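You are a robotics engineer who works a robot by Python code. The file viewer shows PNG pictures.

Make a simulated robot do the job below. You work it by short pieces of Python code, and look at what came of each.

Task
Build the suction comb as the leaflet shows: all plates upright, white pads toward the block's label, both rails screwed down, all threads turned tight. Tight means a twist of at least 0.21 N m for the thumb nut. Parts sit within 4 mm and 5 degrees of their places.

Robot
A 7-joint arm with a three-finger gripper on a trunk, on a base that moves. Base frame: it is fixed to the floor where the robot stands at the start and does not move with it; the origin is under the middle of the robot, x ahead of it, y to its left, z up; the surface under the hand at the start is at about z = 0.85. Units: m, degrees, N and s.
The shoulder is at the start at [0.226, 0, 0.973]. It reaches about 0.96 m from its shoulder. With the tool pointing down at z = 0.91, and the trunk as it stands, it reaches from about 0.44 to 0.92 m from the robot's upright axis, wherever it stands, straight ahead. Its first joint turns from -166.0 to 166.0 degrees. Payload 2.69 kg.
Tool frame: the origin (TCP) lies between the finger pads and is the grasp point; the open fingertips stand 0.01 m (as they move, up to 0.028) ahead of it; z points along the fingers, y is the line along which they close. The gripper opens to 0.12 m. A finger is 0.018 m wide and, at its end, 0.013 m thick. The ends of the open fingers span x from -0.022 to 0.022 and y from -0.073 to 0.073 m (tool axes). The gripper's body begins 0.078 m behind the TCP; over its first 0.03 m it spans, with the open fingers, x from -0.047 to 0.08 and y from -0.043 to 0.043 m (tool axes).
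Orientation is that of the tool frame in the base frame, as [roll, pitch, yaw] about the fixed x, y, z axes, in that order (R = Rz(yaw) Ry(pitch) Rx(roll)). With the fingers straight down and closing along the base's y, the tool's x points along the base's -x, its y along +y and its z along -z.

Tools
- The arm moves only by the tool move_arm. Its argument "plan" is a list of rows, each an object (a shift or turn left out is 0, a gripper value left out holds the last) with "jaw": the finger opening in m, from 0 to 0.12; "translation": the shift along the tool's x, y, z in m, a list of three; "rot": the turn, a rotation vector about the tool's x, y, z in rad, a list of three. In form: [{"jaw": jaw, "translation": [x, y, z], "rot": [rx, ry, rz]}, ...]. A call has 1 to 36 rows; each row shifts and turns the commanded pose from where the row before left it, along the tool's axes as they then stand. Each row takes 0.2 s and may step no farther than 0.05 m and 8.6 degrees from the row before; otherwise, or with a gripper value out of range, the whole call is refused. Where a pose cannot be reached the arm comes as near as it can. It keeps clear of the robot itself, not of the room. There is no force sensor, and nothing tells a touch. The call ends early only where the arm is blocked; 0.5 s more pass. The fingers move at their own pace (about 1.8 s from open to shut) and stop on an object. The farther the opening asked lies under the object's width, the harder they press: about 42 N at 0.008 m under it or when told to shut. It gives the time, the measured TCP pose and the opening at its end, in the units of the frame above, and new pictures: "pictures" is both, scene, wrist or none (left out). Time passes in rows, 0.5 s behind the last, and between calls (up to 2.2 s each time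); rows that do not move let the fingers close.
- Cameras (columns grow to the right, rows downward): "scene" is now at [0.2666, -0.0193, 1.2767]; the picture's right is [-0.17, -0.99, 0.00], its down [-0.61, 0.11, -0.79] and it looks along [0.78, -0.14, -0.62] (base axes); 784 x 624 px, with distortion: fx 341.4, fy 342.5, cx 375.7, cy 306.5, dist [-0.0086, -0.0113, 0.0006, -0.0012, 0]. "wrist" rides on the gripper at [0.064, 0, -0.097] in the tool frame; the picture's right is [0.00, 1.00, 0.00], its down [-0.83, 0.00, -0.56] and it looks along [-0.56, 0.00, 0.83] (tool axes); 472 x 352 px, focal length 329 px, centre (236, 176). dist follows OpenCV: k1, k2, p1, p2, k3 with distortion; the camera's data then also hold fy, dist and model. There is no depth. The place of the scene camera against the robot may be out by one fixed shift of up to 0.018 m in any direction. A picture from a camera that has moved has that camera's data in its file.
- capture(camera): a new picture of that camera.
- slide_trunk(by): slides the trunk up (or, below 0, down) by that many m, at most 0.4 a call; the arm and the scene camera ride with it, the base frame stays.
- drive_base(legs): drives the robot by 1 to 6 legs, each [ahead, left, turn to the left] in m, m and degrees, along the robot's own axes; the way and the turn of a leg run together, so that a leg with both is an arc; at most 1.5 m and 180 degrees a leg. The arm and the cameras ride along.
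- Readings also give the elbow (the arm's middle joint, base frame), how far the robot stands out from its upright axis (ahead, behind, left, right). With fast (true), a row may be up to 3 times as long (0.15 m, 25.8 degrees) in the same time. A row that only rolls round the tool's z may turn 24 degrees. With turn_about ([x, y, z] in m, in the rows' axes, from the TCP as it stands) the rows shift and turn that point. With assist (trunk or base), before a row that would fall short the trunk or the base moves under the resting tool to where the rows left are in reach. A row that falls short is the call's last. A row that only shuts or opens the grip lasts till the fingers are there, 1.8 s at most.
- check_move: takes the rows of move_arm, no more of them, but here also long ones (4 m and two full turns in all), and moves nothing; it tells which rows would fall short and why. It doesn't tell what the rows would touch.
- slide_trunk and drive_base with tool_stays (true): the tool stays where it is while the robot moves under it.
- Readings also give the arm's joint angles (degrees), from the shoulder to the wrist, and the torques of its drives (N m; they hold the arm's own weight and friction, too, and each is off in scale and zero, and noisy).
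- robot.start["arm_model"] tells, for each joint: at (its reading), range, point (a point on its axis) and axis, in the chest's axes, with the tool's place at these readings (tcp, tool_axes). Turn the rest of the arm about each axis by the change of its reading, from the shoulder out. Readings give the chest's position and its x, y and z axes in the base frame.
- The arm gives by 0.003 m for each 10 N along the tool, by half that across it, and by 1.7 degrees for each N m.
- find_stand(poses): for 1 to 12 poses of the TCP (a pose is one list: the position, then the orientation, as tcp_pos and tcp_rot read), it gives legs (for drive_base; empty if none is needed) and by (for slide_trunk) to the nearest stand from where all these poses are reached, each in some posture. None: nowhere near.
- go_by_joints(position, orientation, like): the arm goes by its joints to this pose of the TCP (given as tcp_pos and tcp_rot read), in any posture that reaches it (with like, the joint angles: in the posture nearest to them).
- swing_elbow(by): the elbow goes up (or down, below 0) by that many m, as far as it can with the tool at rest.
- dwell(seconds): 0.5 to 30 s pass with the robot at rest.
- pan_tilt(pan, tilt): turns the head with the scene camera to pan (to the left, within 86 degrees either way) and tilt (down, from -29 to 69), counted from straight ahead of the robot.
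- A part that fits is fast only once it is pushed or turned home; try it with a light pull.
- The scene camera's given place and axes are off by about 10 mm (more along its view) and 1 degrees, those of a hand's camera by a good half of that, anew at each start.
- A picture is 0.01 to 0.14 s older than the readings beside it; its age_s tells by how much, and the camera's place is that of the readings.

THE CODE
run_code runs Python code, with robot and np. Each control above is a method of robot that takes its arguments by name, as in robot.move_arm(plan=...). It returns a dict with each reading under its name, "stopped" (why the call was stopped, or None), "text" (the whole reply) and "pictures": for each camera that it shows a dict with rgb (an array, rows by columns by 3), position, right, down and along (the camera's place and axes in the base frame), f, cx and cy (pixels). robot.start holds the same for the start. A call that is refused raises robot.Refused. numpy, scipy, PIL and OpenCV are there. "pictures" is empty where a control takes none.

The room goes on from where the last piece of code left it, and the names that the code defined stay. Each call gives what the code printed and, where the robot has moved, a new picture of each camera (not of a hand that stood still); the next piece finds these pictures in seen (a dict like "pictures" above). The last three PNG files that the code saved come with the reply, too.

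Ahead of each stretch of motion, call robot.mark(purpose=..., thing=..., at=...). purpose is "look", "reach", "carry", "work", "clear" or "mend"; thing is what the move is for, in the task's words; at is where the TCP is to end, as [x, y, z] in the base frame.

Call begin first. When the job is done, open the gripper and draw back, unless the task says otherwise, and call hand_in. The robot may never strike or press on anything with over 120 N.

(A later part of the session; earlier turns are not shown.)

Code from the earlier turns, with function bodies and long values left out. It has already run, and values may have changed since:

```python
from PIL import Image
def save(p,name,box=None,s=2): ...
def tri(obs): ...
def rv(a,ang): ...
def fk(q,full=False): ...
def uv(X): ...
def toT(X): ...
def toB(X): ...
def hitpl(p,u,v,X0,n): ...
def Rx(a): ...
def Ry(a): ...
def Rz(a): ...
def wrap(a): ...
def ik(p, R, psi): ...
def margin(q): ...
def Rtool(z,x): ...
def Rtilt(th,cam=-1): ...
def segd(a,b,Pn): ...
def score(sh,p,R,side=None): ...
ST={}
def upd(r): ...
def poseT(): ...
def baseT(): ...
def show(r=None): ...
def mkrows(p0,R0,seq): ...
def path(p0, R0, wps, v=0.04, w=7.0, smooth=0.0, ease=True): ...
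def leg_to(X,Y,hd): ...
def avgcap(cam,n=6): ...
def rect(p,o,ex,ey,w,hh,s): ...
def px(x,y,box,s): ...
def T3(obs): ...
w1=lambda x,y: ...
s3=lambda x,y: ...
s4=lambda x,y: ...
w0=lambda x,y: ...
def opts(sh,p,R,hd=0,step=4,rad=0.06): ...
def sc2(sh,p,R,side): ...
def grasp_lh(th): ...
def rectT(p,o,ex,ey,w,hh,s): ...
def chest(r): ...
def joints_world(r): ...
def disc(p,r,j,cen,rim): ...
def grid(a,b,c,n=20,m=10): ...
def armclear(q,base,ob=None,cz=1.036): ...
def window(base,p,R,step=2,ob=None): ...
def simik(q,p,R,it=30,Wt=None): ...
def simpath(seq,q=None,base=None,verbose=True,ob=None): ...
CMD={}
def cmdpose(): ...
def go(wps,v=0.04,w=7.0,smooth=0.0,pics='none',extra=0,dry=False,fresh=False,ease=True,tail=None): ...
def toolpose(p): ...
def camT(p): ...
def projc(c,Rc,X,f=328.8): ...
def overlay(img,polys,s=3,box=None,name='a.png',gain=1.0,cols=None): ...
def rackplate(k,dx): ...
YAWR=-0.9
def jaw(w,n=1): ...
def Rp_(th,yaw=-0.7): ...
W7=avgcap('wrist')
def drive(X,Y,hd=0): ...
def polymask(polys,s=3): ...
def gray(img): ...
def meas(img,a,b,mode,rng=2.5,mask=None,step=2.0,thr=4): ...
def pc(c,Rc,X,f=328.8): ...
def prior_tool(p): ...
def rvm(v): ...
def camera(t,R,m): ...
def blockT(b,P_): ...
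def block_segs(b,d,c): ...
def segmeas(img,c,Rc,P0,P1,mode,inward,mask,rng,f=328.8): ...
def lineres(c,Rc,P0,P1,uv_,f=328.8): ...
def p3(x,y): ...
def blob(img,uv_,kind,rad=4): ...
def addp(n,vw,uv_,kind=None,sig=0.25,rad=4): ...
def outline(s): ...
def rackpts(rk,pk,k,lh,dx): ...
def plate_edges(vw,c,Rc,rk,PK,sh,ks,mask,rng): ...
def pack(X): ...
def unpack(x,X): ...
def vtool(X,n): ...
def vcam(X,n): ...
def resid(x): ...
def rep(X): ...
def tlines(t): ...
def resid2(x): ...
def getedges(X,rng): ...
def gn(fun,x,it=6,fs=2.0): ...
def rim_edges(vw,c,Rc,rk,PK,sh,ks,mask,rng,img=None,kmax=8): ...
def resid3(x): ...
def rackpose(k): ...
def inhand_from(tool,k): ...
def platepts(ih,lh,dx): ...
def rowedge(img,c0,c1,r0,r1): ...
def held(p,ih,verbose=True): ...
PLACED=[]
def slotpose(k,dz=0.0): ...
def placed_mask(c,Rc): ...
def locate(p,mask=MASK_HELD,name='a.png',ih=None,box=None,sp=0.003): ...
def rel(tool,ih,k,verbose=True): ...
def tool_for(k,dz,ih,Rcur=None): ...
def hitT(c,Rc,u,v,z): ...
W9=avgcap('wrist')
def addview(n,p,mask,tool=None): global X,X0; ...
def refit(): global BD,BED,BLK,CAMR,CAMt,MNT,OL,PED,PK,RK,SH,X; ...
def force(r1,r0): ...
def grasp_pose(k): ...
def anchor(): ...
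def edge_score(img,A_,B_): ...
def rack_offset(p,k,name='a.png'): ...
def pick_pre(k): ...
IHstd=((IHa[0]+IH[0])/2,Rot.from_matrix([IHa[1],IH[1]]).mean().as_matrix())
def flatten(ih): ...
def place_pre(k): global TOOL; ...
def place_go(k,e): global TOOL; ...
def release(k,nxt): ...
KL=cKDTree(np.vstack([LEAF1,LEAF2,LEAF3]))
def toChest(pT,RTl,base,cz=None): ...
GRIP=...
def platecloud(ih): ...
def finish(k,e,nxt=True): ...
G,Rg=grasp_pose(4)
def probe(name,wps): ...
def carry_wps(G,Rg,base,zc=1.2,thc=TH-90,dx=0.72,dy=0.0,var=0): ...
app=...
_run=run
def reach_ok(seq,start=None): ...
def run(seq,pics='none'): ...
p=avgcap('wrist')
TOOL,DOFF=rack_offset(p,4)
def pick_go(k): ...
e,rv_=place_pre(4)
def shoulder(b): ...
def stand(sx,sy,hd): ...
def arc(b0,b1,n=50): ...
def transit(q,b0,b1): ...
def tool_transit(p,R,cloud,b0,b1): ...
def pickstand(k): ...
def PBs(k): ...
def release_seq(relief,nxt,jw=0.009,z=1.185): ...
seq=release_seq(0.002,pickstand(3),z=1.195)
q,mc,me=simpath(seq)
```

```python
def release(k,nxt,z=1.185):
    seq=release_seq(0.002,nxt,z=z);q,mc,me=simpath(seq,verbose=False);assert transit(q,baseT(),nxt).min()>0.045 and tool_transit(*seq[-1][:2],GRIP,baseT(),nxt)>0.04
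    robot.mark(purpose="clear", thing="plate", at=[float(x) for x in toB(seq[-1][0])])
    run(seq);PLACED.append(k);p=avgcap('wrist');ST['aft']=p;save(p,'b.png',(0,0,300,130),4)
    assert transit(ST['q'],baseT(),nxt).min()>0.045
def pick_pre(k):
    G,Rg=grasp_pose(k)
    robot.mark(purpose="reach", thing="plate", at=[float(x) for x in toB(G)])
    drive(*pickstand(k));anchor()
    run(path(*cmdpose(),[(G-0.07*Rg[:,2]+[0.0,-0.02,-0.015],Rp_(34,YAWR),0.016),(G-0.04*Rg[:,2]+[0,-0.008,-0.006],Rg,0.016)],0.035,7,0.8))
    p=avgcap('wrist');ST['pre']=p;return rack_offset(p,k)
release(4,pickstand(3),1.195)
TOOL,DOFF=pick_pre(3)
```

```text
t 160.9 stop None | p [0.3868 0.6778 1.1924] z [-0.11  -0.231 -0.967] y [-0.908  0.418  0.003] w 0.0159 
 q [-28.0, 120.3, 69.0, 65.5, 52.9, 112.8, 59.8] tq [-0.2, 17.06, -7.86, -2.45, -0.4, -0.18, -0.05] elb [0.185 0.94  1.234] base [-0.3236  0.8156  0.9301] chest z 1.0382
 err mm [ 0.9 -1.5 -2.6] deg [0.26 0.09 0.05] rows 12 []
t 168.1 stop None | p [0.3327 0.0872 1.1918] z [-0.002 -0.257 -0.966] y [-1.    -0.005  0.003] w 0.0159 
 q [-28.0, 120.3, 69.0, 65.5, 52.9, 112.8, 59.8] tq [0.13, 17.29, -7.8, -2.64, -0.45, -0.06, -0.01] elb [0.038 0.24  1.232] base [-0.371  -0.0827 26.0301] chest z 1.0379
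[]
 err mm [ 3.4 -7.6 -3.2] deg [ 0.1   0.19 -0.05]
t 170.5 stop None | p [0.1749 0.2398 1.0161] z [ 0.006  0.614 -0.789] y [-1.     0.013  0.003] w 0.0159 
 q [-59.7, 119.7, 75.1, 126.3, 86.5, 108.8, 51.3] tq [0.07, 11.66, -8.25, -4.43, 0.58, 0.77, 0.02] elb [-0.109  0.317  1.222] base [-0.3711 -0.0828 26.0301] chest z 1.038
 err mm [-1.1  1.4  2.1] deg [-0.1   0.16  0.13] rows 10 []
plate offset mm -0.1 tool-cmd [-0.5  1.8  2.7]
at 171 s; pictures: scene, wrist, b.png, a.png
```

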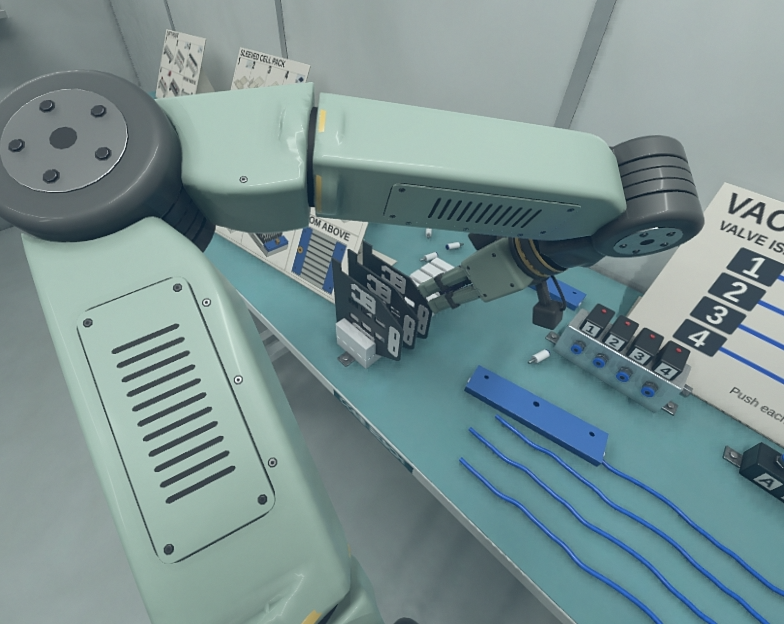

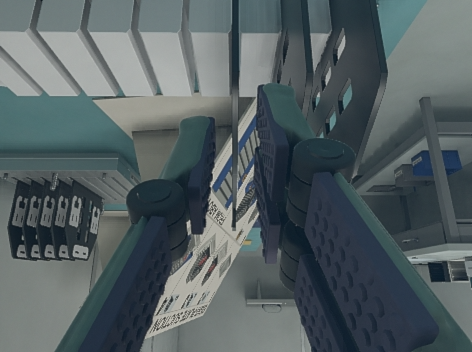

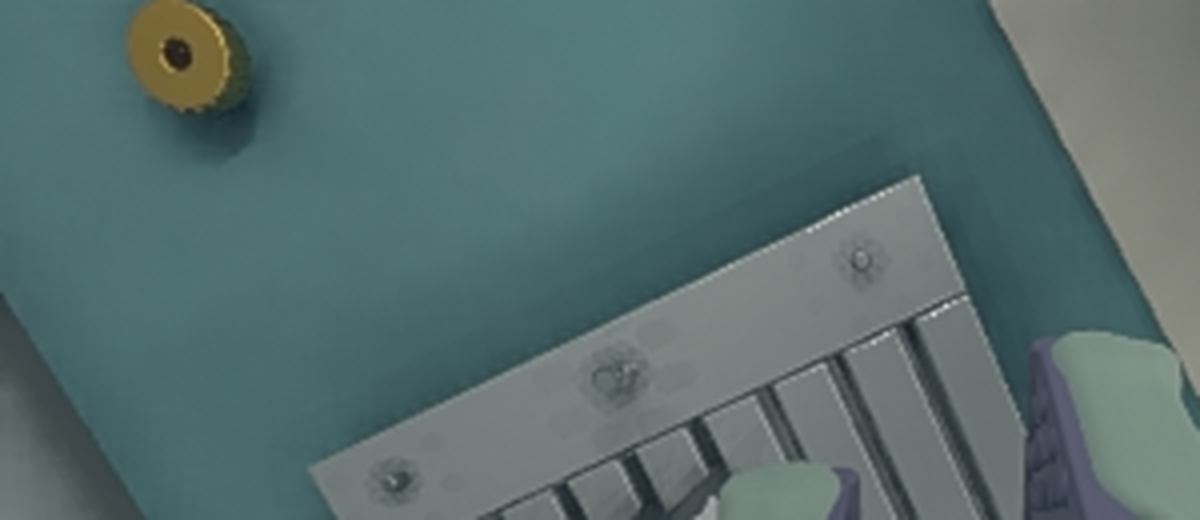

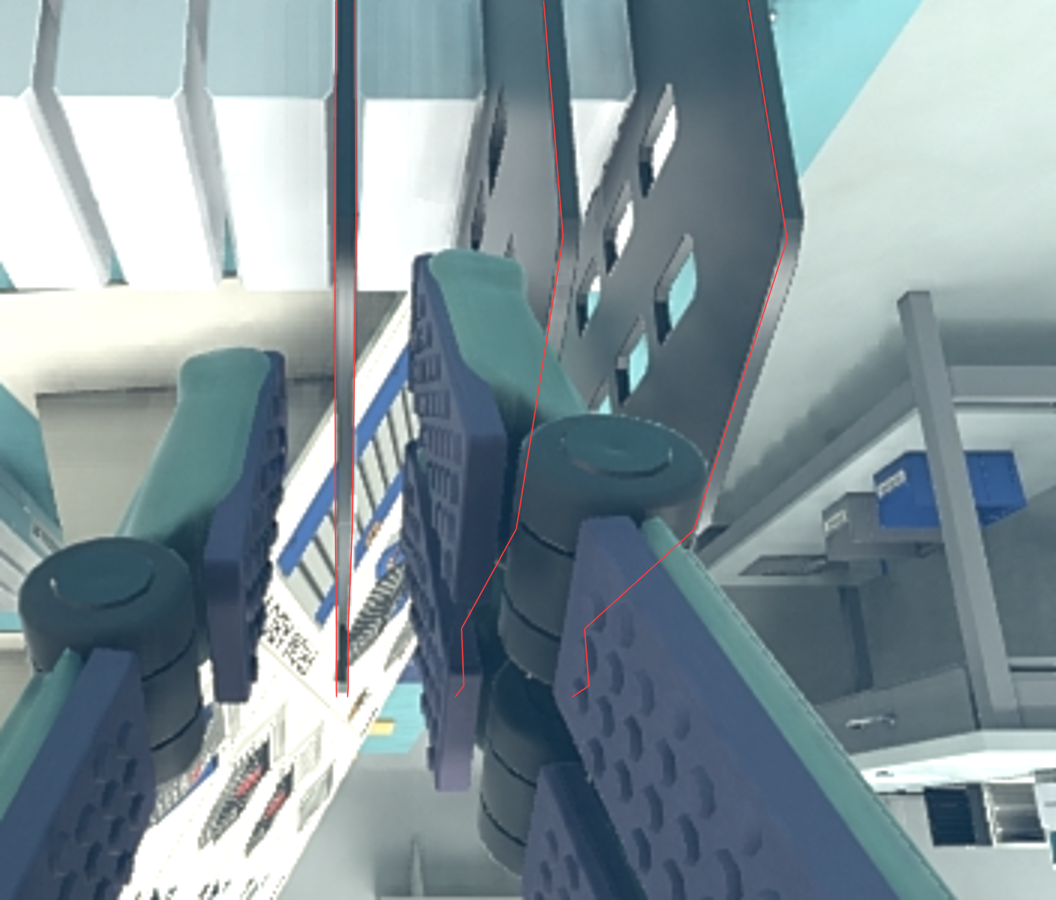

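```python
Wnut=ST['aft']
_cw=carry_wps
def carry_wps(G,Rg,base,zc,thc,dx,dy,var=0):
    return _cw(G,Rg,base,zc,thc,dx,dy+shoulder(base)[1]-base[1],var)
IH=pick_go(3)
e,rv_=place_pre(3)
```

```text
transit 0 [0.1212 0.0974 0.1042 0.1841] 0.0628722764829227 0.1184092766097116 1.3891607269990932e-05 [-28. 114.  63.  63.  43. 108.  57.]
t 172.6 stop None | p [0.1769 0.2718 0.9884] z [ 0.008  0.614 -0.789] y [-1.     0.017  0.003] w 0.0032 
 q [-62.2, 117.1, 79.4, 126.8, 92.0, 105.5, 53.7] tq [0.3, 12.6, -8.42, -4.21, 0.74, 0.77, -0.01] elb [-0.124  0.33   1.209] base [-0.3711 -0.0828 26.0301] chest z 1.038
 err mm [0.2 2.6 2.6] deg [-0.1   0.16 -0.07] rows 6 []
TCP in plate [-0.0004  0.0543  0.1326]
t 176.0 stop None | p [0.335  0.0648 1.2134] z [-0.005 -0.571 -0.821] y [-1.     0.011 -0.001] w 0.0032 
 q [-27.9, 113.2, 61.5, 62.4, 44.5, 109.3, 56.2] tq [-0.35, 18.51, -8.3, -1.05, -0.91, -0.59, -0.04] elb [0.048 0.256 1.198] base [-0.3711 -0.0828 26.0301] chest z 1.0379
 err mm [-0.  -0.9  3.4] deg [ 0.2  -0.08  0.09] rows 14 []
held: d mm [0.01 0.29 0.79] deg [ 0.41 -0.06  0.2 ] rows 267.0 90.0 res [-0.2  0.1] n [77, 19, 19] rms [np.float64(0.13), np.float64(0.19), np.float64(0.18)]
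actual transit [0.1198 0.0954 0.1036 0.1867]
t 182.0 stop None | p [0.3907 0.8799 1.2138] z [-0.005 -0.571 -0.821] y [-1.     0.011 -0.001] w 0.0032 
 q [-27.8, 113.3, 61.5, 62.3, 44.5, 109.3, 56.2] tq [0.03, 18.73, -8.35, -1.18, -0.98, -0.55, -0.02] elb [0.104 1.067 1.198] base [-0.3189  0.7309 25.8301] chest z 1.038
[]
 err mm [3.  2.9 3.8] deg [ 0.2  -0.08  0.29]
locate: d mm [-0.77 -0.17 -0.38] deg [-0.05  0.07 -0.05] n 211 med px 0.1 sd mm [0.7  0.64 0.47]
t 184.4 stop None | p [0.4354 0.7947 1.0269] z [-0.007 -0.792 -0.61 ] y [-1.     0.007  0.002] w 0.0032 
 q [-28.5, 88.0, 67.6, 82.6, 49.6, 84.5, 56.7] tq [-0.1, 19.84, -10.84, 0.94, -1.35, -0.63, -0.06] elb [0.121 1.102 1.038] base [-0.3189  0.731  25.7301] chest z 1.0381
 err mm [-0.5  2.2  2.8] deg [ 0.11 -0.07  0.1 ] rows 9 []
locate: d mm [-0.47 -0.24 -0.21] deg [-0.09  0.12 -0.15] n 247 med px 0.12 sd mm [0.33 0.24 0.17]
tip row (np.float64(88.22106110187771), np.float64(80.53411077202068))
foot near [-0.4 78.8 12.7] far [ -0.6 -75.8  12.7] centre [-0.5  1.5 12.7] rot [-0.    0.01 -0.09]
at 184 s; pictures: scene, wrist, a.png
```

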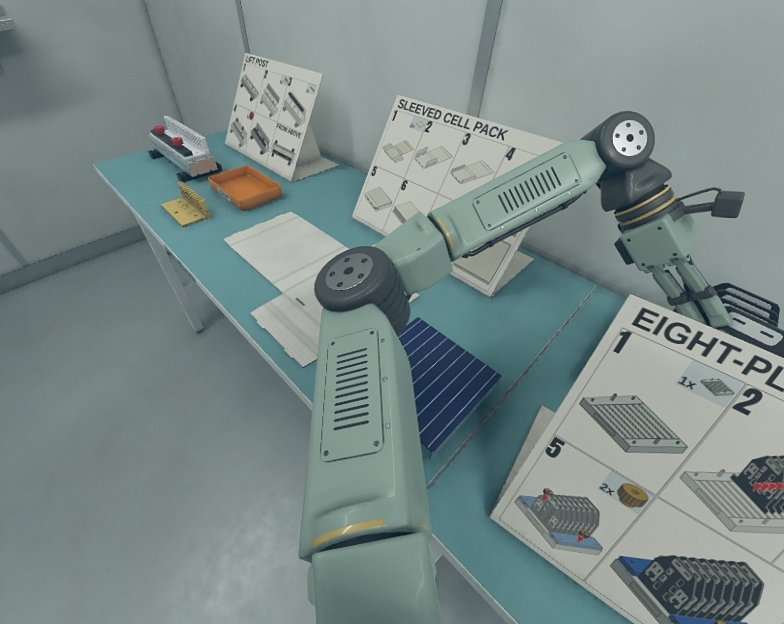

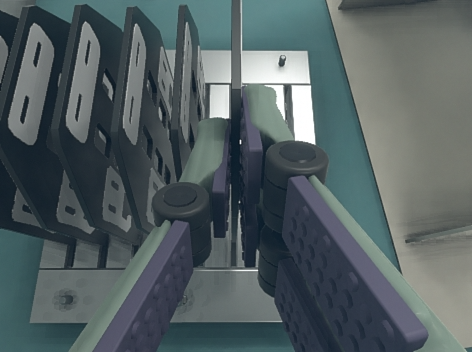

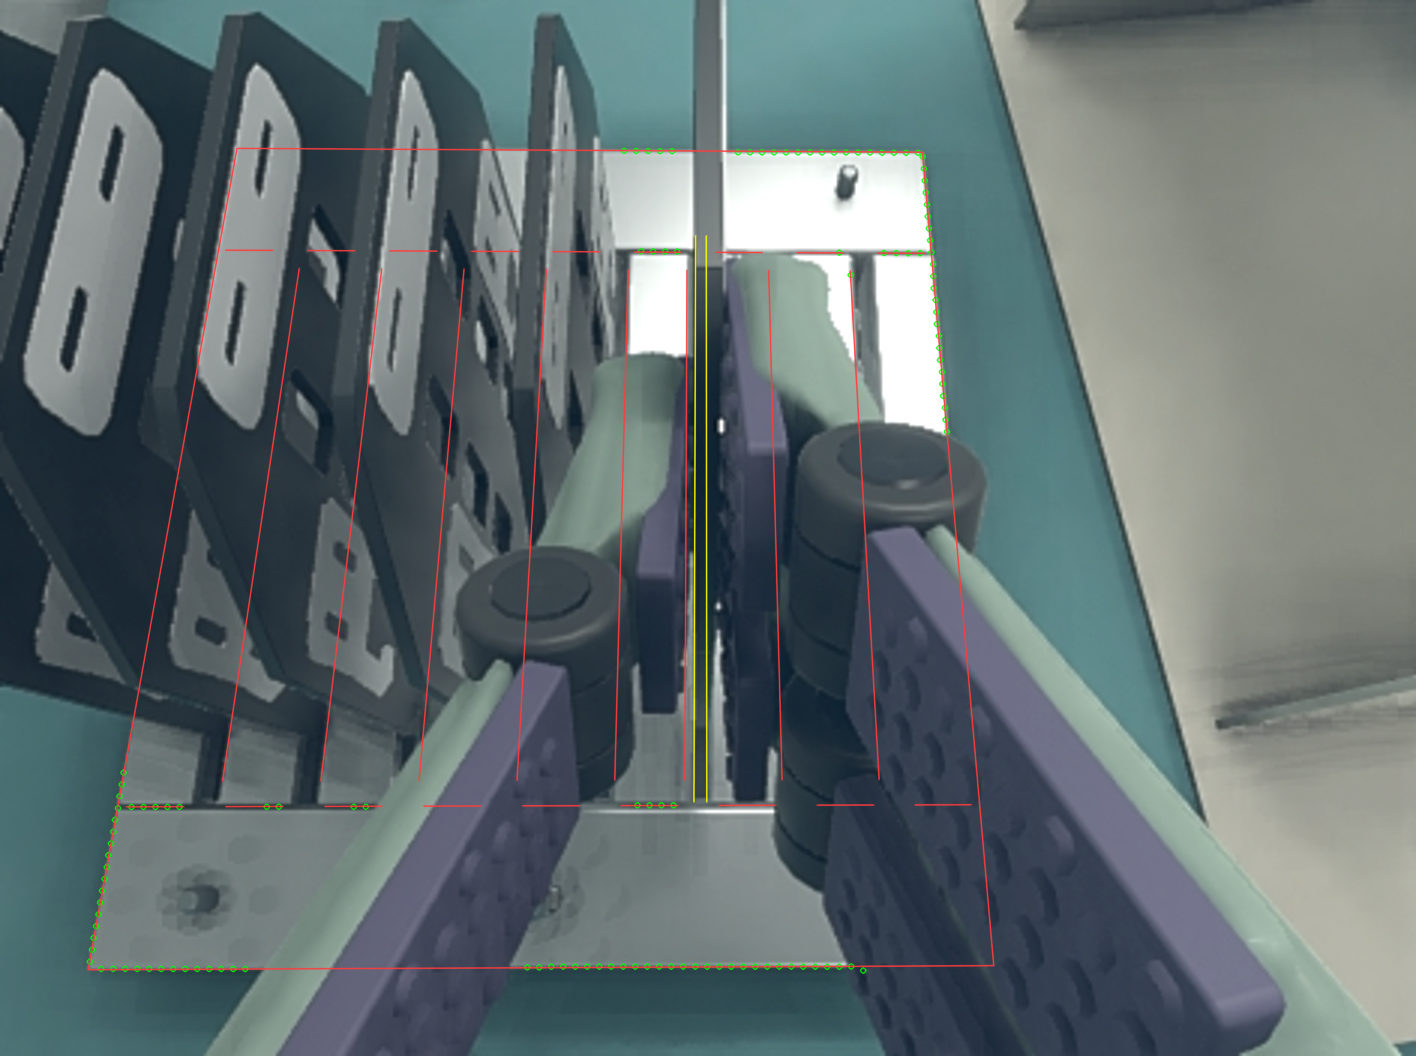

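```python
TOOL,DOFF=finish(3,e)
```

```text
t 185.6 stop None | p [0.4368 0.7919 0.9955] z [-0.009 -0.793 -0.609] y [-1.     0.009  0.002] w 0.0032 
 q [-29.3, 85.8, 70.4, 84.1, 50.8, 82.2, 58.5] tq [0.76, 16.75, -7.47, 0.83, -0.27, -0.33, 0.08] elb [0.118 1.107 1.024] base [-0.3189  0.7311 25.8301] chest z 1.0383
 err mm [0.4 0.9 6.6] deg [ 0.01 -0.07 -0.  ] rows 6 []
force [-1.7  1.7  8.1]
locate: d mm [-0.8   0.03  0.09] deg [ 0.    0.2  -0.04] n 335 med px 0.12 sd mm [0.24 0.16 0.14]
tip row (np.float64(88.16845220422397), np.float64(80.45557909149575))
foot near [  0.5  76.6 -19.5] far [  0.3 -78.  -19.6] centre [  0.4  -0.7 -19.5] rot [ 0.04  0.15 -0.05]
t 188.3 stop None | p [0.3826 0.9064 1.1875] z [-0.    -0.254 -0.967] y [-1.    -0.005  0.002] w 0.0161 
 q [-28.9, 118.5, 66.7, 67.4, 54.6, 113.4, 58.8] tq [0.3, 17.35, -7.66, -2.1, -0.37, -0.08, -0.04] elb [0.091 1.061 1.224] base [-0.3189  0.731  25.7301] chest z 1.0381
 err mm [0.5 0.3 2.5] deg [0.3  0.1  0.17] rows 11 []
t 194.6 stop None | p [0.339  0.0523 1.1882] z [-0.002 -0.254 -0.967] y [-1.     0.006  0.   ] w 0.0161 
 q [-28.9, 118.5, 66.7, 67.3, 54.6, 113.4, 58.8] tq [0.19, 17.18, -8.12, -2.57, -0.48, -0.12, 0.0] elb [0.05  0.212 1.222] base [-0.3639 -0.1159 25.0301] chest z 1.0383
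[]
 err mm [-0.1  1.7  3.2] deg [ 0.3 -0.   0.2]
t 197.1 stop None | p [0.1423 0.24   1.0181] z [ 0.01   0.613 -0.79 ] y [-1.     0.017 -0.   ] w 0.0161 
 q [-71.3, 116.3, 70.2, 131.6, 88.5, 108.9, 56.3] tq [0.29, 11.64, -8.16, -4.13, 0.71, 0.72, -0.05] elb [-0.158  0.299  1.21 ] base [-0.364  -0.1161 25.0301] chest z 1.0383
 err mm [-1.5  1.5  4.1] deg [-0.2  0.  -0.1] rows 11 []
plate offset mm 1.6 tool-cmd [-1.1  1.3  4. ]
at 197 s; pictures: scene, wrist, c.png, b.png, a.png
```

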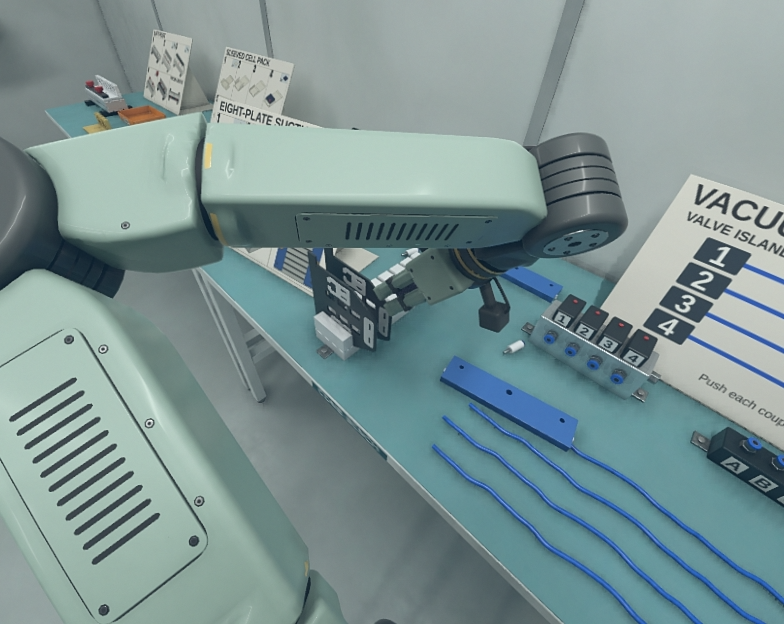

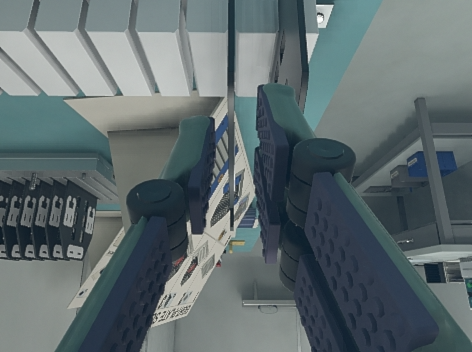

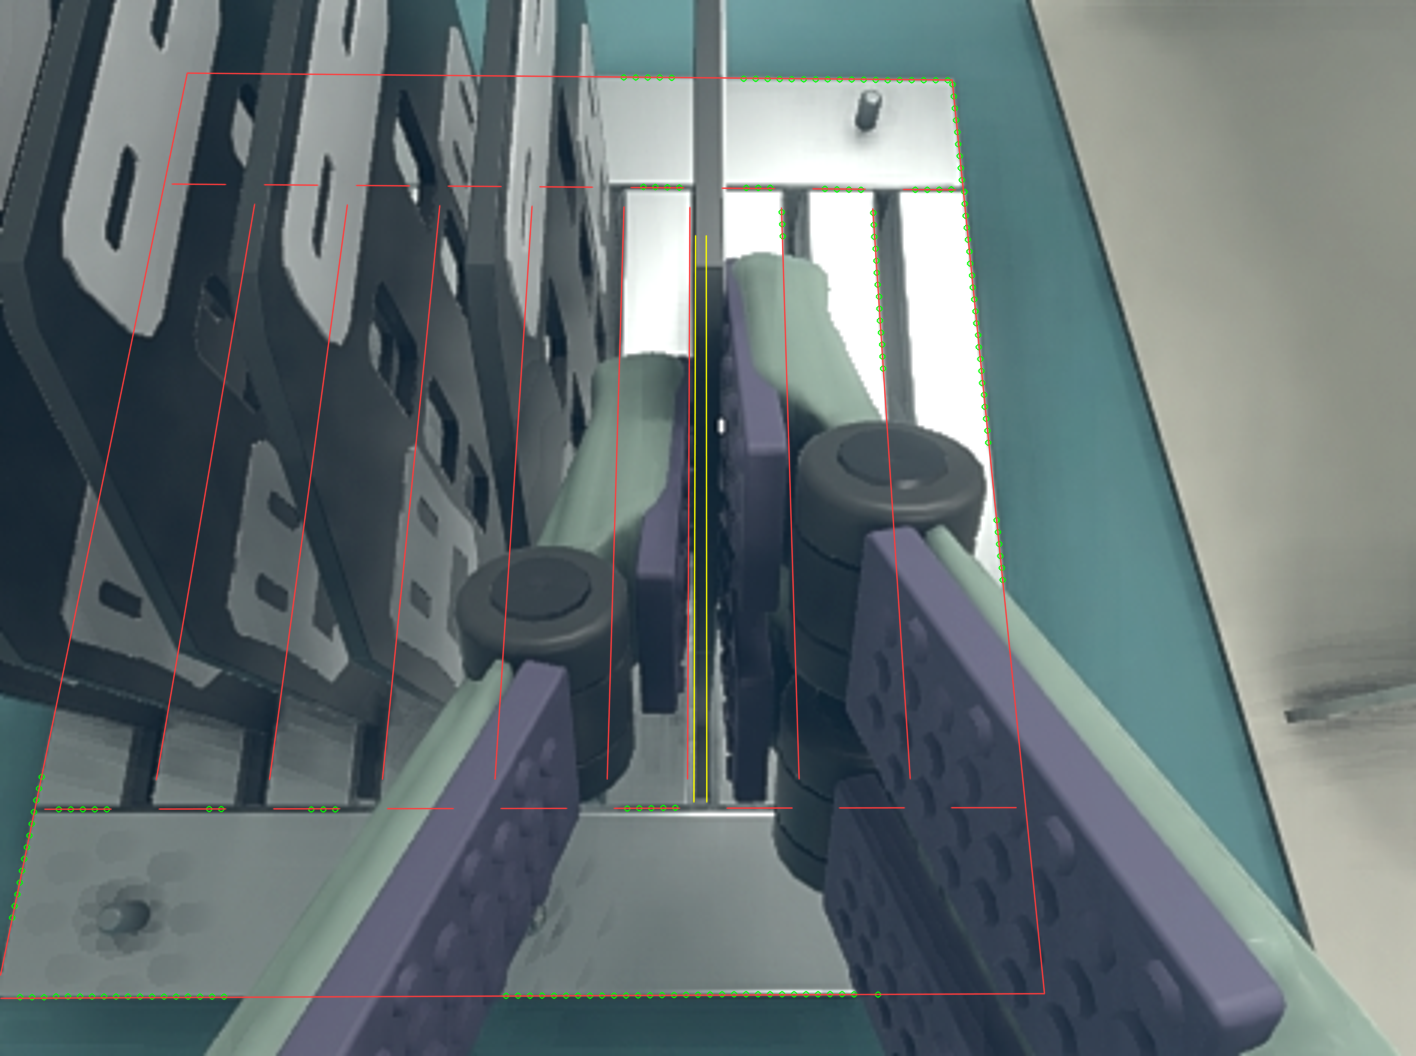

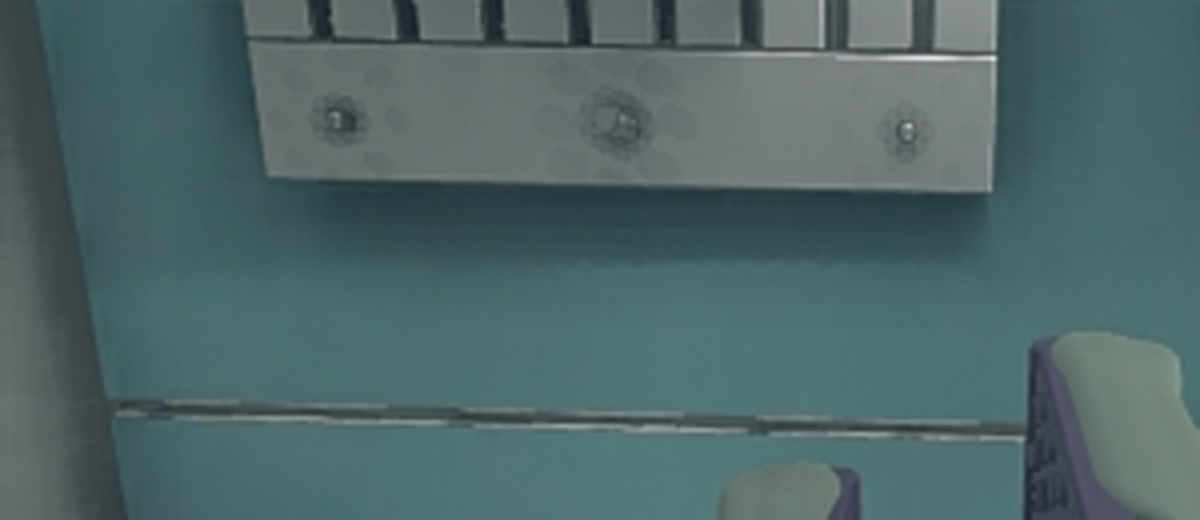

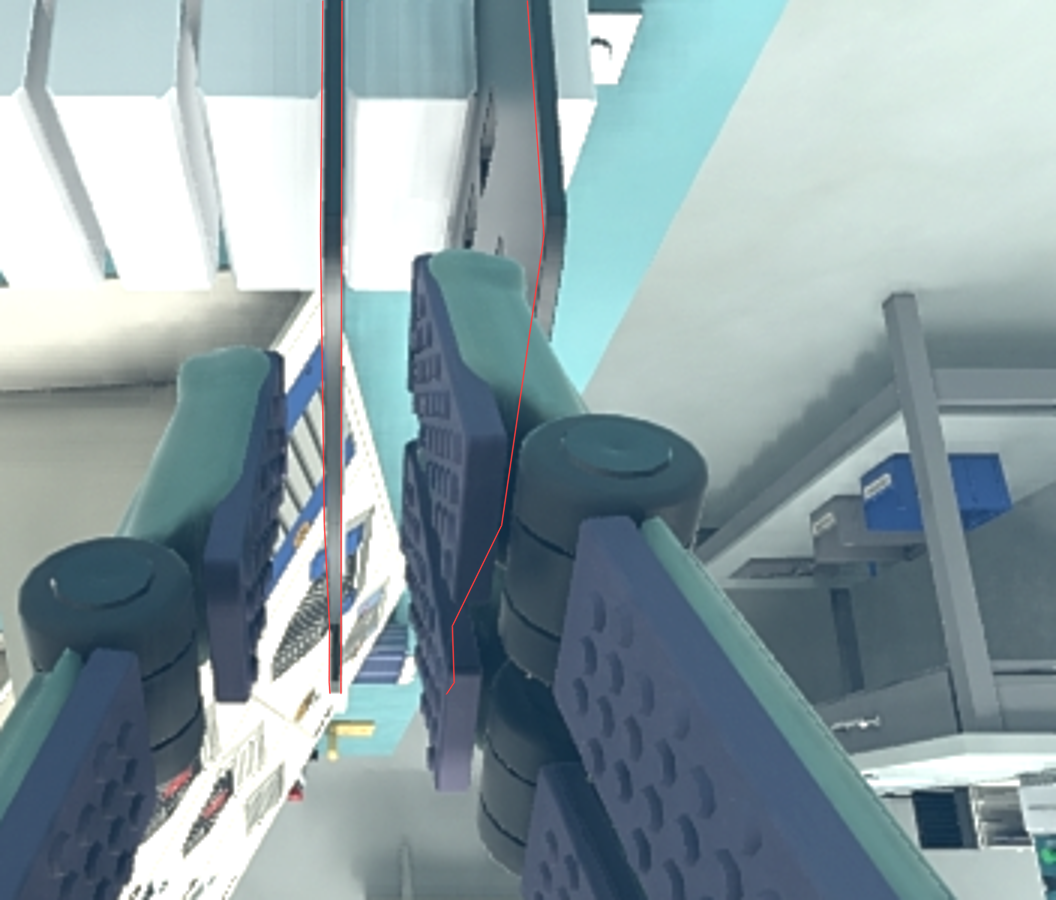

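```python
def place_pre(k):
    global TOOL
    drive(*PBs(k))
    p=avgcap('wrist');TOOL=locate(p,name=None);CMD['p'],CMD['R']=TOOL
    pH,RH=tool_for(k,0.010,IH);w=[(pH+[-0.012,0.005,0.06],RH),(pH,RH)]
    if TOOL[0][0]>pH[0]-0.004: w=[(np.array([pH[0]-0.01,TOOL[0][1]-0.02,1.19]),Rp_(-40))]+w
    seq=path(*cmdpose(),w,0.03,7,0.8);cl=platecloud(IH)
    gap=min([slotpose(k+1)[0][0]-(P_[P_[:,2]<1.025][:,0].max()) for P_ in [cl@s[1].T+s[0] for s in seq] if (P_[:,2]<1.025).any()])
    lf=min(KL.query(np.vstack([cl,GRIP])@s[1].T+s[0])[0].min() for s in seq);print('gap',gap,'leaflet',lf);assert gap>0.018 and lf>0.03
    run(seq)
    p=avgcap('wrist');ST['hov']=p;TOOL=locate(p,ih=IH);print('tip row',rowedge(p['rgb'],233,238,78,98));return rel(TOOL,IH,k)
IH=pick_go(2)
e,rv_=place_pre(2)
```

```text
transit 0 [0.1208 0.1061 0.1101 0.1835] 0.061453618377777894 0.11677396393934913 1.2776559343337606e-05 [-31. 114.  63.  66.  42. 107.  56.]
t 199.2 stop None | p [0.1474 0.2694 0.9865] z [ 0.002  0.616 -0.788] y [-1.     0.014  0.008] w 0.003 
 q [-72.4, 113.9, 76.1, 131.0, 94.7, 105.7, 58.7] tq [1.38, 12.48, -8.86, -4.49, 1.15, 0.07, -0.12] elb [-0.162  0.305  1.191] base [-0.364  -0.1161 25.0301] chest z 1.0383
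 err mm [ 0.6 -0.4  2. ] deg [0.01 0.47 0.07] rows 6 []
TCP in plate [-0.0004  0.0518  0.1335]
t 203.0 stop None | p [0.3355 0.0303 1.2129] z [-0.013 -0.575 -0.818] y [-1.     0.016  0.004] w 0.003 
 q [-30.8, 113.5, 61.9, 65.1, 42.3, 108.2, 55.7] tq [-0.36, 17.92, -8.59, -1.41, -0.91, -0.58, -0.03] elb [0.053 0.227 1.2  ] base [-0.364  -0.1161 25.0301] chest z 1.0383
 err mm [0.5 1.4 2.9] deg [-0.1   0.25 -0.24] rows 16 []
held: d mm [-0.12 -0.16  1.02] deg [ 0.37 -0.28  0.81] rows 270.0 97.1 res [-0.2  0.2] n [85, 19, 19] rms [np.float64(0.29), np.float64(0.19), np.float64(0.2)]
actual transit [0.1193 0.1039 0.109  0.1854]
t 209.2 stop None | p [0.3806 0.8839 1.2127] z [-0.002 -0.572 -0.82 ] y [-1.    -0.     0.003] w 0.003 
 q [-30.9, 113.5, 61.8, 65.3, 42.3, 108.2, 55.7] tq [0.17, 18.85, -8.26, -1.75, -0.91, -0.4, -0.02] elb [0.089 1.08  1.2  ] base [-0.3131  0.7244 26.2301] chest z 1.0388
[]
 err mm [-2.2 -0.1  2.7] deg [ 0.1   0.16 -0.48]
locate: d mm [ 0.01 -0.55 -0.56] deg [-0.1   0.07  0.04] n 133 med px 0.11 sd mm [0.72 0.66 0.54]
gap 0.023505930983849455 leaflet 0.10097536845965092
t 211.4 stop None | p [0.4114 0.7933 1.029 ] z [-0.018 -0.793 -0.609] y [-1.     0.018  0.006] w 0.003 
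 q [-32.5, 89.6, 69.4, 88.2, 46.1, 82.2, 56.0] tq [-0.31, 18.23, -10.94, 0.34, -1.29, -0.86, -0.08] elb [0.105 1.113 1.046] base [-0.3131  0.7246 26.2301] chest z 1.0356
 err mm [-0.8  2.8  4.3] deg [-0.05 -0.05  0.09] rows 9 []
locate: d mm [-0.48 -0.12  0.37] deg [-0.16  0.09 -0.11] n 188 med px 0.12 sd mm [0.34 0.26 0.24]
tip row (np.float64(96.69551304539031), np.float64(89.29424091323156))
foot near [-0.9 78.3 14.5] far [ -1.  -76.3  15.1] centre [-1.   1.  14.8] rot [-0.2   0.06 -0.01]
at 211 s; pictures: scene, wrist, a.png
```

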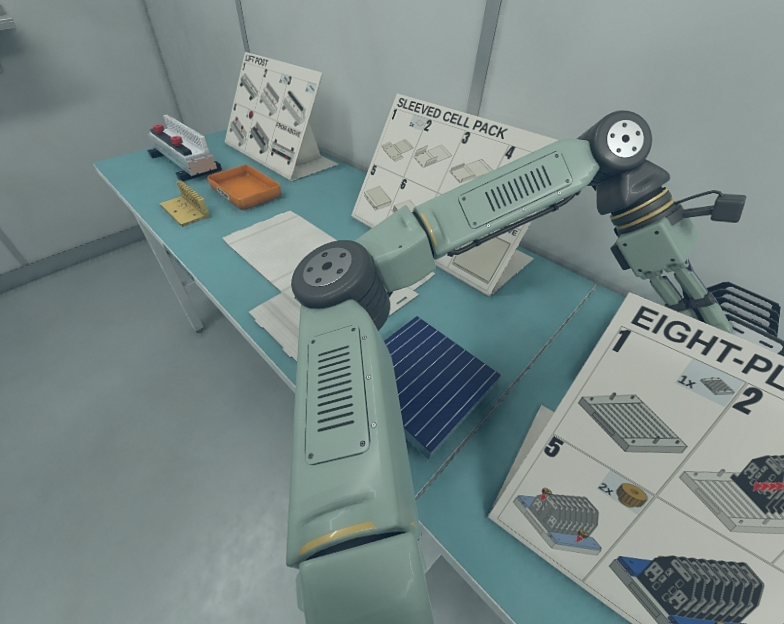

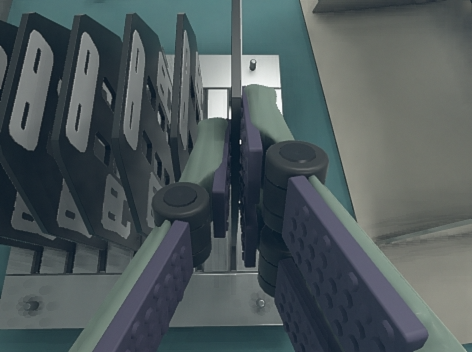

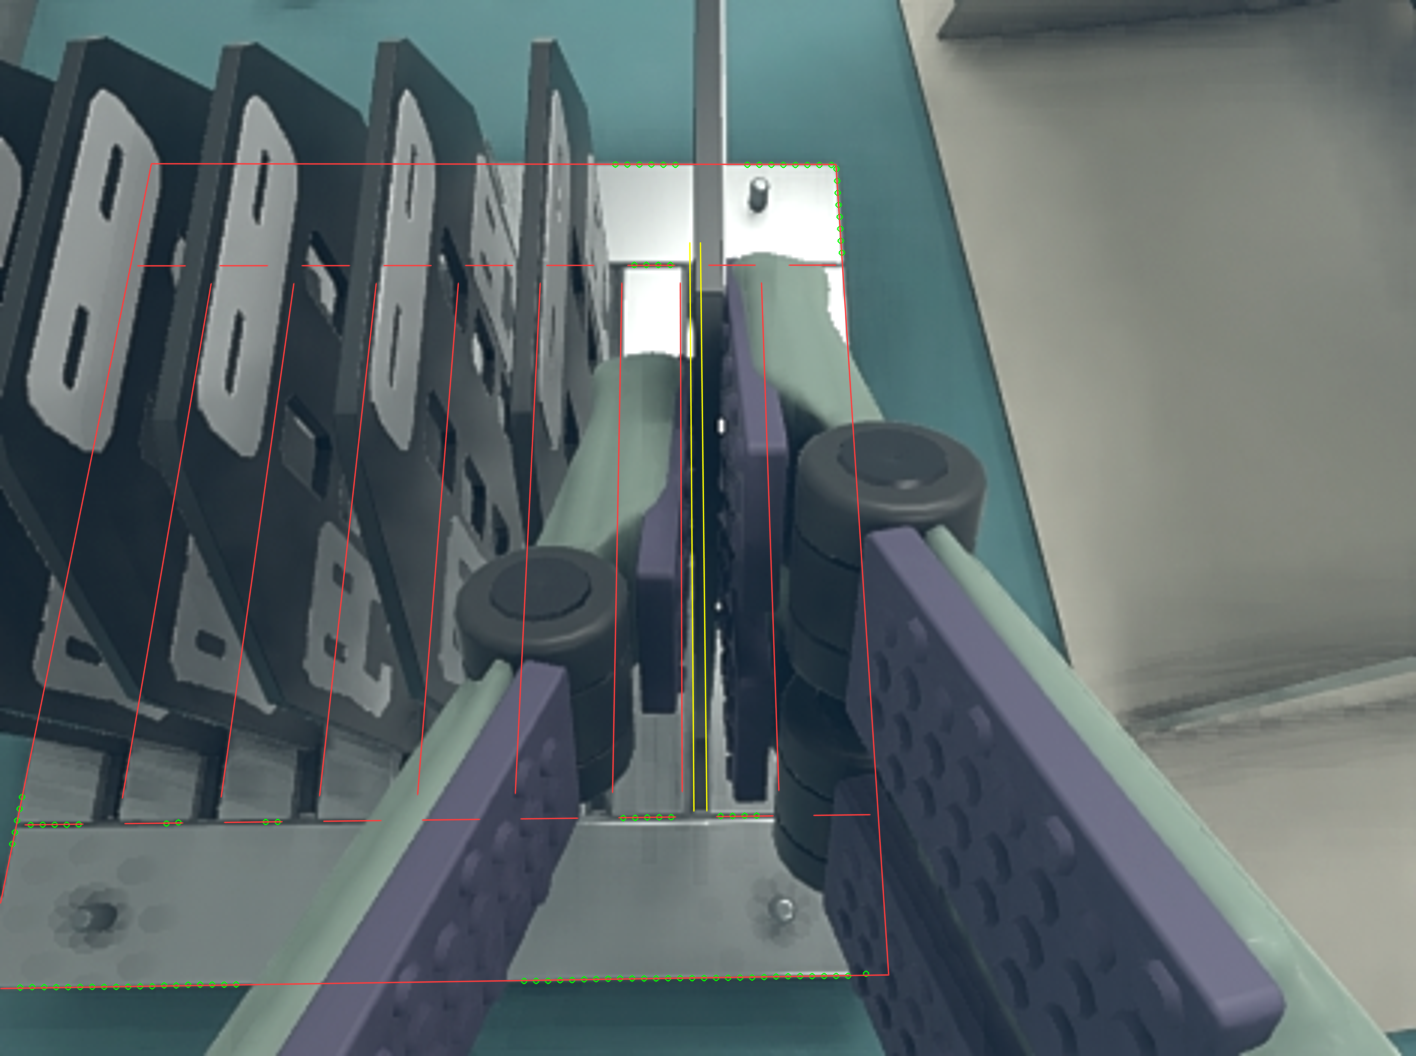

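```python
def cols(p):
    out=[]
    for r0_,r1_ in ((5,20),(25,40),(45,60),(65,82)):
        u_=meas(p['rgb'],(231.5,r0_),(231.5,r1_),'any',2.5,None,1.0);out.append(round(float(np.median(u_[:,0])),2) if len(u_) else None)
    for c_ in (231.3,235.5):
        u_=meas(p['rgb'],(c_,243),(c_,260),'any',1.5,None,1.0);out.append(round(float(np.median(u_[:,0])),2) if len(u_) else None)
    return out
for n,p_ in (('W7',W7),('W9',W9),('prev in',ST['in']),('carry',ST['carry']),('hov',ST['hov'])): print(n,cols(p_))
Image.fromarray(np.hstack([overlay(p_['rgb'],[],8,(220,0,252,110),None,1.2) for p_ in (W7,ST['carry'],W9,ST['in'],ST['hov'])])).save('a.png')
```

```text
W7 [231.18, 230.9, 230.6, 230.57, 230.57, 235.7]
W9 [231.07, 230.59, 230.63, 230.52, 231.21, 235.54]
prev in [230.56, 230.6, 230.63, 229.85, 231.07, 236.07]
carry [230.15, 229.65, 230.61, 230.64, 230.62, 235.62]
hov [230.57, 230.43, 230.6, 230.64, 229.79, 235.7]
at 211 s; pictures: a.png
```

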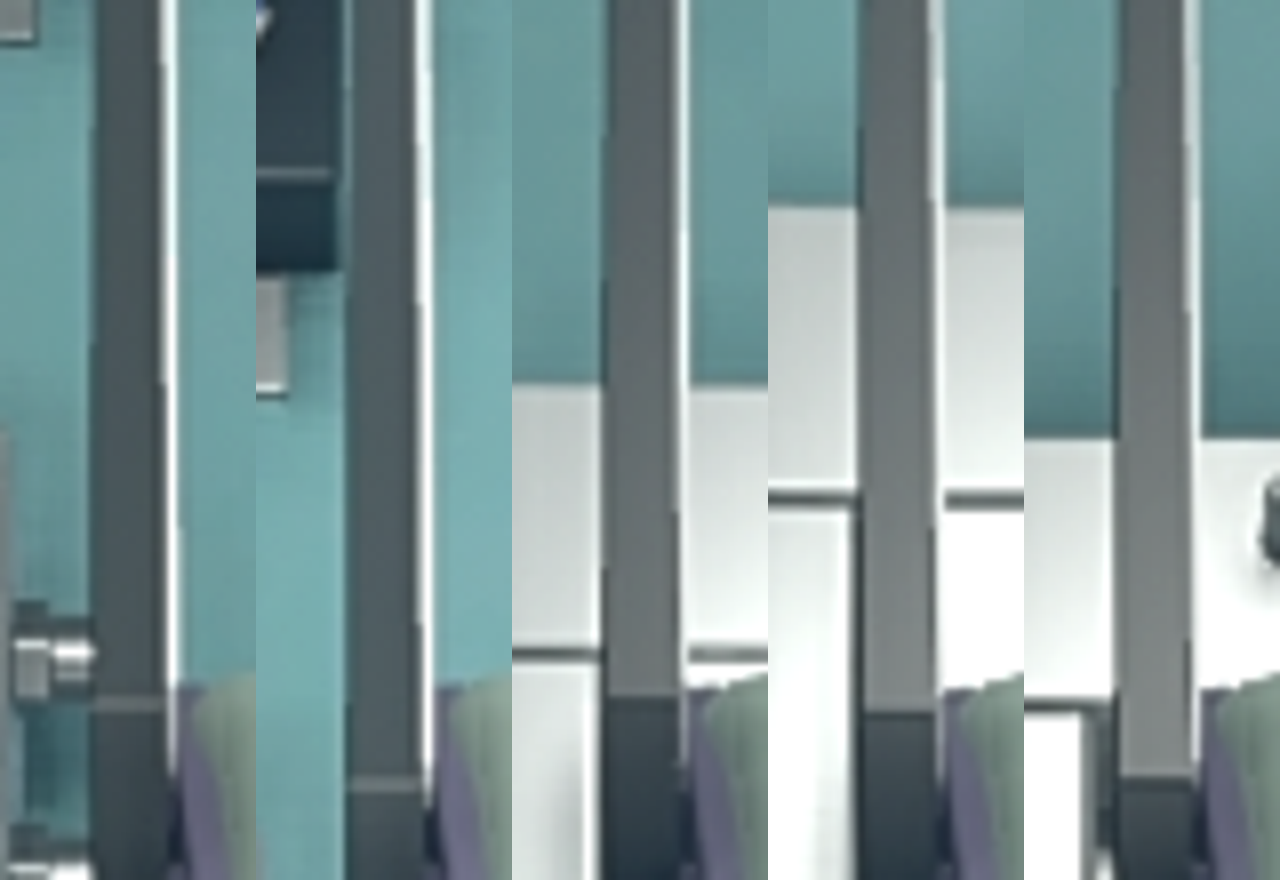

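```python
IH=flatten(IH);e,rv_=rel(TOOL,IH,2)
pH,RH=tool_for(2,0.005,IH)
Rn=RH@TOOL[1].T@CMD['R'];pn=CMD['p']+(pH-TOOL[0])
run(path(*cmdpose(),[(pn,Rn)],0.006,7,0,False))
p=avgcap('wrist');TOOL=locate(p,ih=IH);e,rv_=rel(TOOL,IH,2)
```

```text
foot near [-1.  78.3 14.5] far [ -3.2 -76.3  15.1] centre [-2.1  1.  14.8] rot [-0.2   0.34 -0.82]
t 212.3 stop None | p [0.4115 0.7914 1.019 ] z [-0.006 -0.79  -0.613] y [-1.     0.008  0.   ] w 0.003 
 q [-32.9, 89.1, 70.0, 89.3, 47.1, 81.1, 55.9] tq [0.04, 18.11, -11.05, 0.25, -1.31, -0.73, -0.03] elb [0.101 1.113 1.042] base [-0.3131  0.7246 26.2301] chest z 1.0355
 err mm [-1.2  2.2  3.9] deg [ 0.05 -0.08 -0.15] rows 2 []
locate: d mm [-0.95  0.21  0.58] deg [-0.01  0.02 -0.13] n 203 med px 0.1 sd mm [0.29 0.23 0.25]
foot near [-0.  78.2  4.8] far [ -0.7 -76.4   4.1] centre [-0.4  0.9  4.5] rot [ 0.28 -0.09 -0.26]
at 212 s; pictures: scene, wrist, a.png
```

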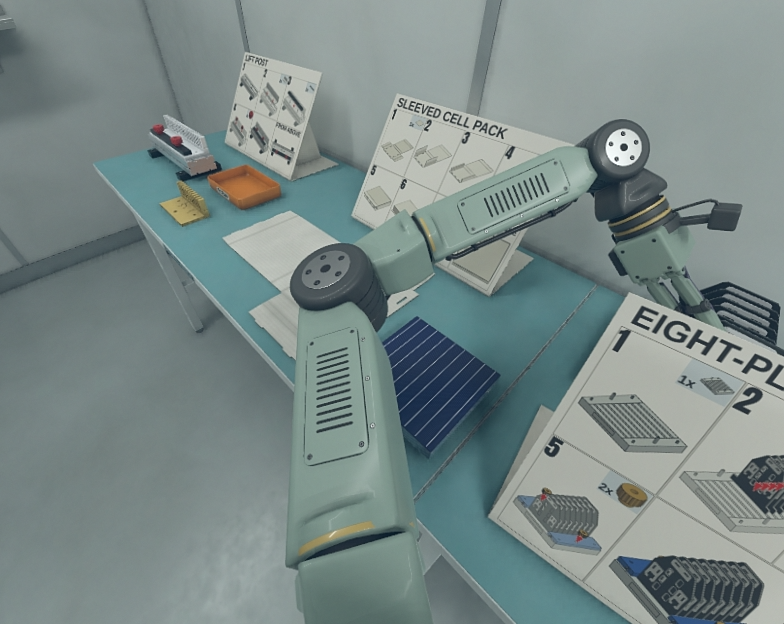

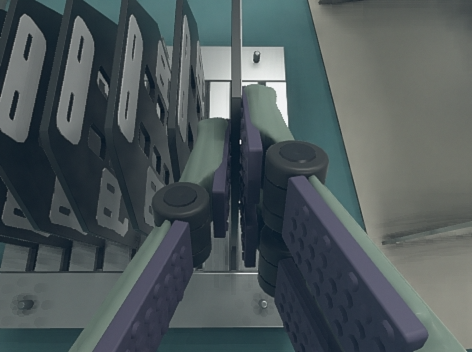

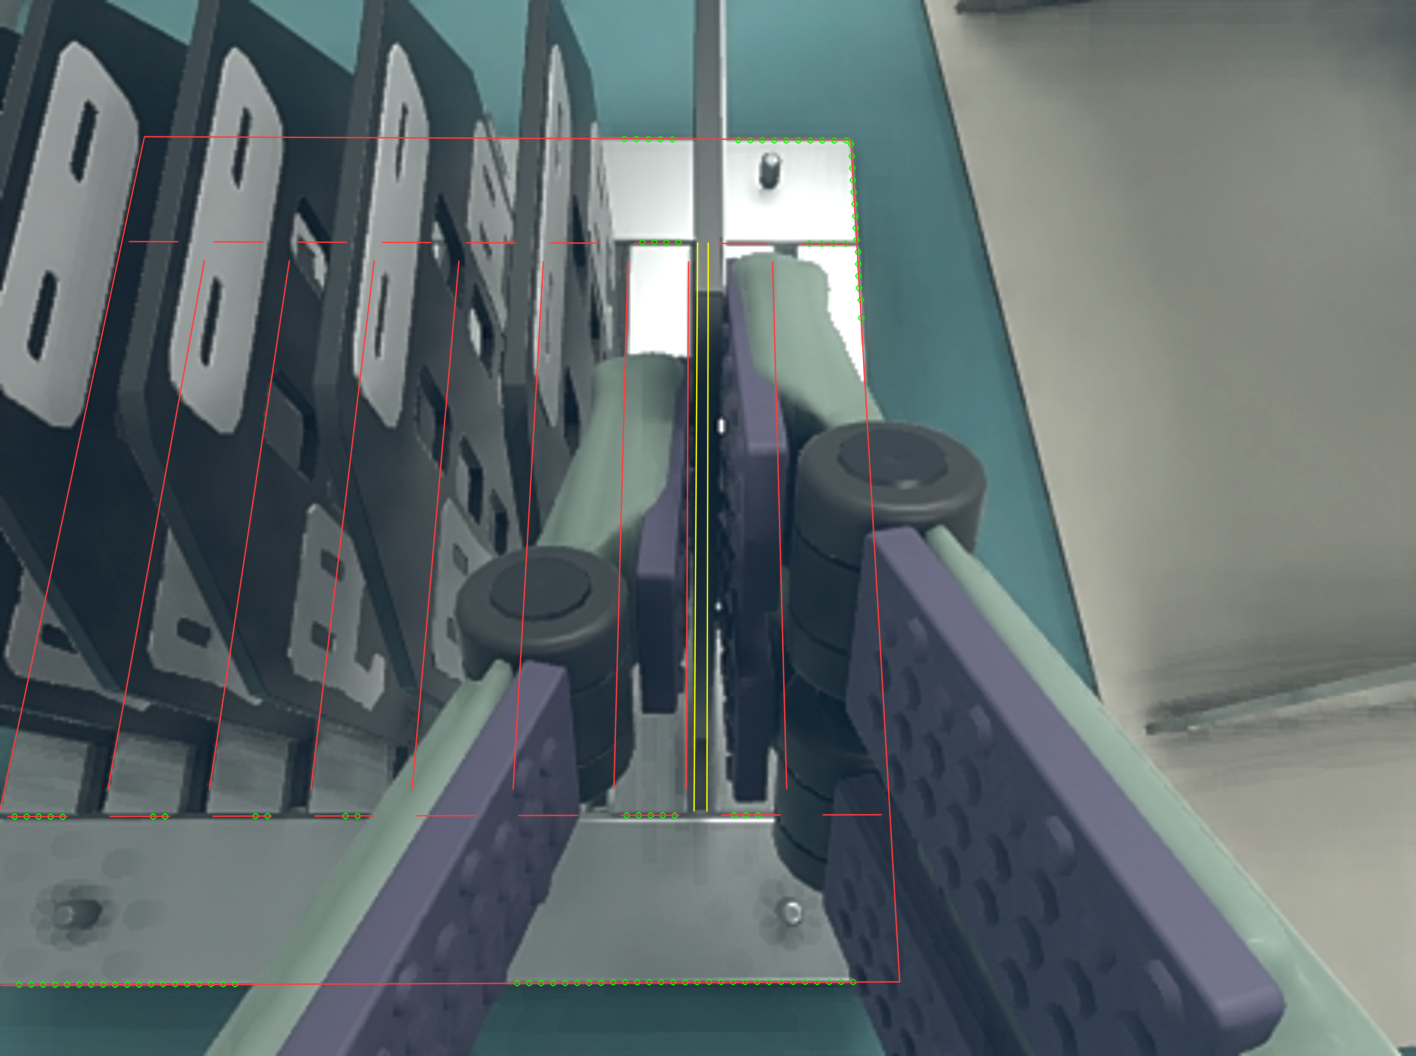

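```python
def pickstand(k): return stand(-0.2,0.01,25)
e[2][1]-=0.0005
TOOL,DOFF=finish(2,e)
```

```text
t 213.8 stop None | p [0.4126 0.7899 0.9961] z [-0.004 -0.794 -0.607] y [-1.     0.008 -0.003] w 0.003 
 q [-33.5, 86.7, 71.5, 90.5, 48.6, 79.7, 57.2] tq [-0.43, 14.88, -5.56, 1.04, 0.58, 0.46, -0.02] elb [0.099 1.121 1.027] base [-0.3131  0.7246 26.2301] chest z 1.0358
 err mm [-0.4  1.2  7.9] deg [-0.35 -0.26 -0.11] rows 6 []
force [ 1.5 -0.6 12. ]
locate: d mm [-0.85  0.64  0.25] deg [ 0.01  0.03 -0.15] n 231 med px 0.09 sd mm [0.23 0.18 0.22]
tip row (np.float64(96.72932318335707), np.float64(89.74282624307821))
foot near [  0.4  76.4 -18.6] far [ -0.4 -78.2 -18.2] centre [  0.   -0.9 -18.4] rot [-0.16 -0.23 -0.3 ]
Traceback (most recent call last):
  File "code69", line 4, in <module>
    TOOL,DOFF=finish(2,e)
              ~~~~~~^^^^^
  File "code54", line 7, in finish
    release(k,pickstand(k-1));return pick_pre(k-1)
    ~~~~~~~^^^^^^^^^^^^^^^^^^
  File "code63", line 3, in release
    seq=release_seq(0.002,nxt,z=z);q,mc,me=simpath(seq,verbose=False);assert transit(q,baseT(),nxt).min()>0.045 and tool_transit(*seq[-1][:2],GRIP,baseT(),nxt)>0.04
                                                                             ^^^^^^^^^^^^^^^^^^^^^^^^^^^^^^^^^^^^^^^^^^^^^^^^^^^^^^^^^^^^^^^^^^^^^^^^^^^^^^^^^^^^^^^
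AssertionError
at 214 s; pictures: scene, wrist, a.png, c.png
```

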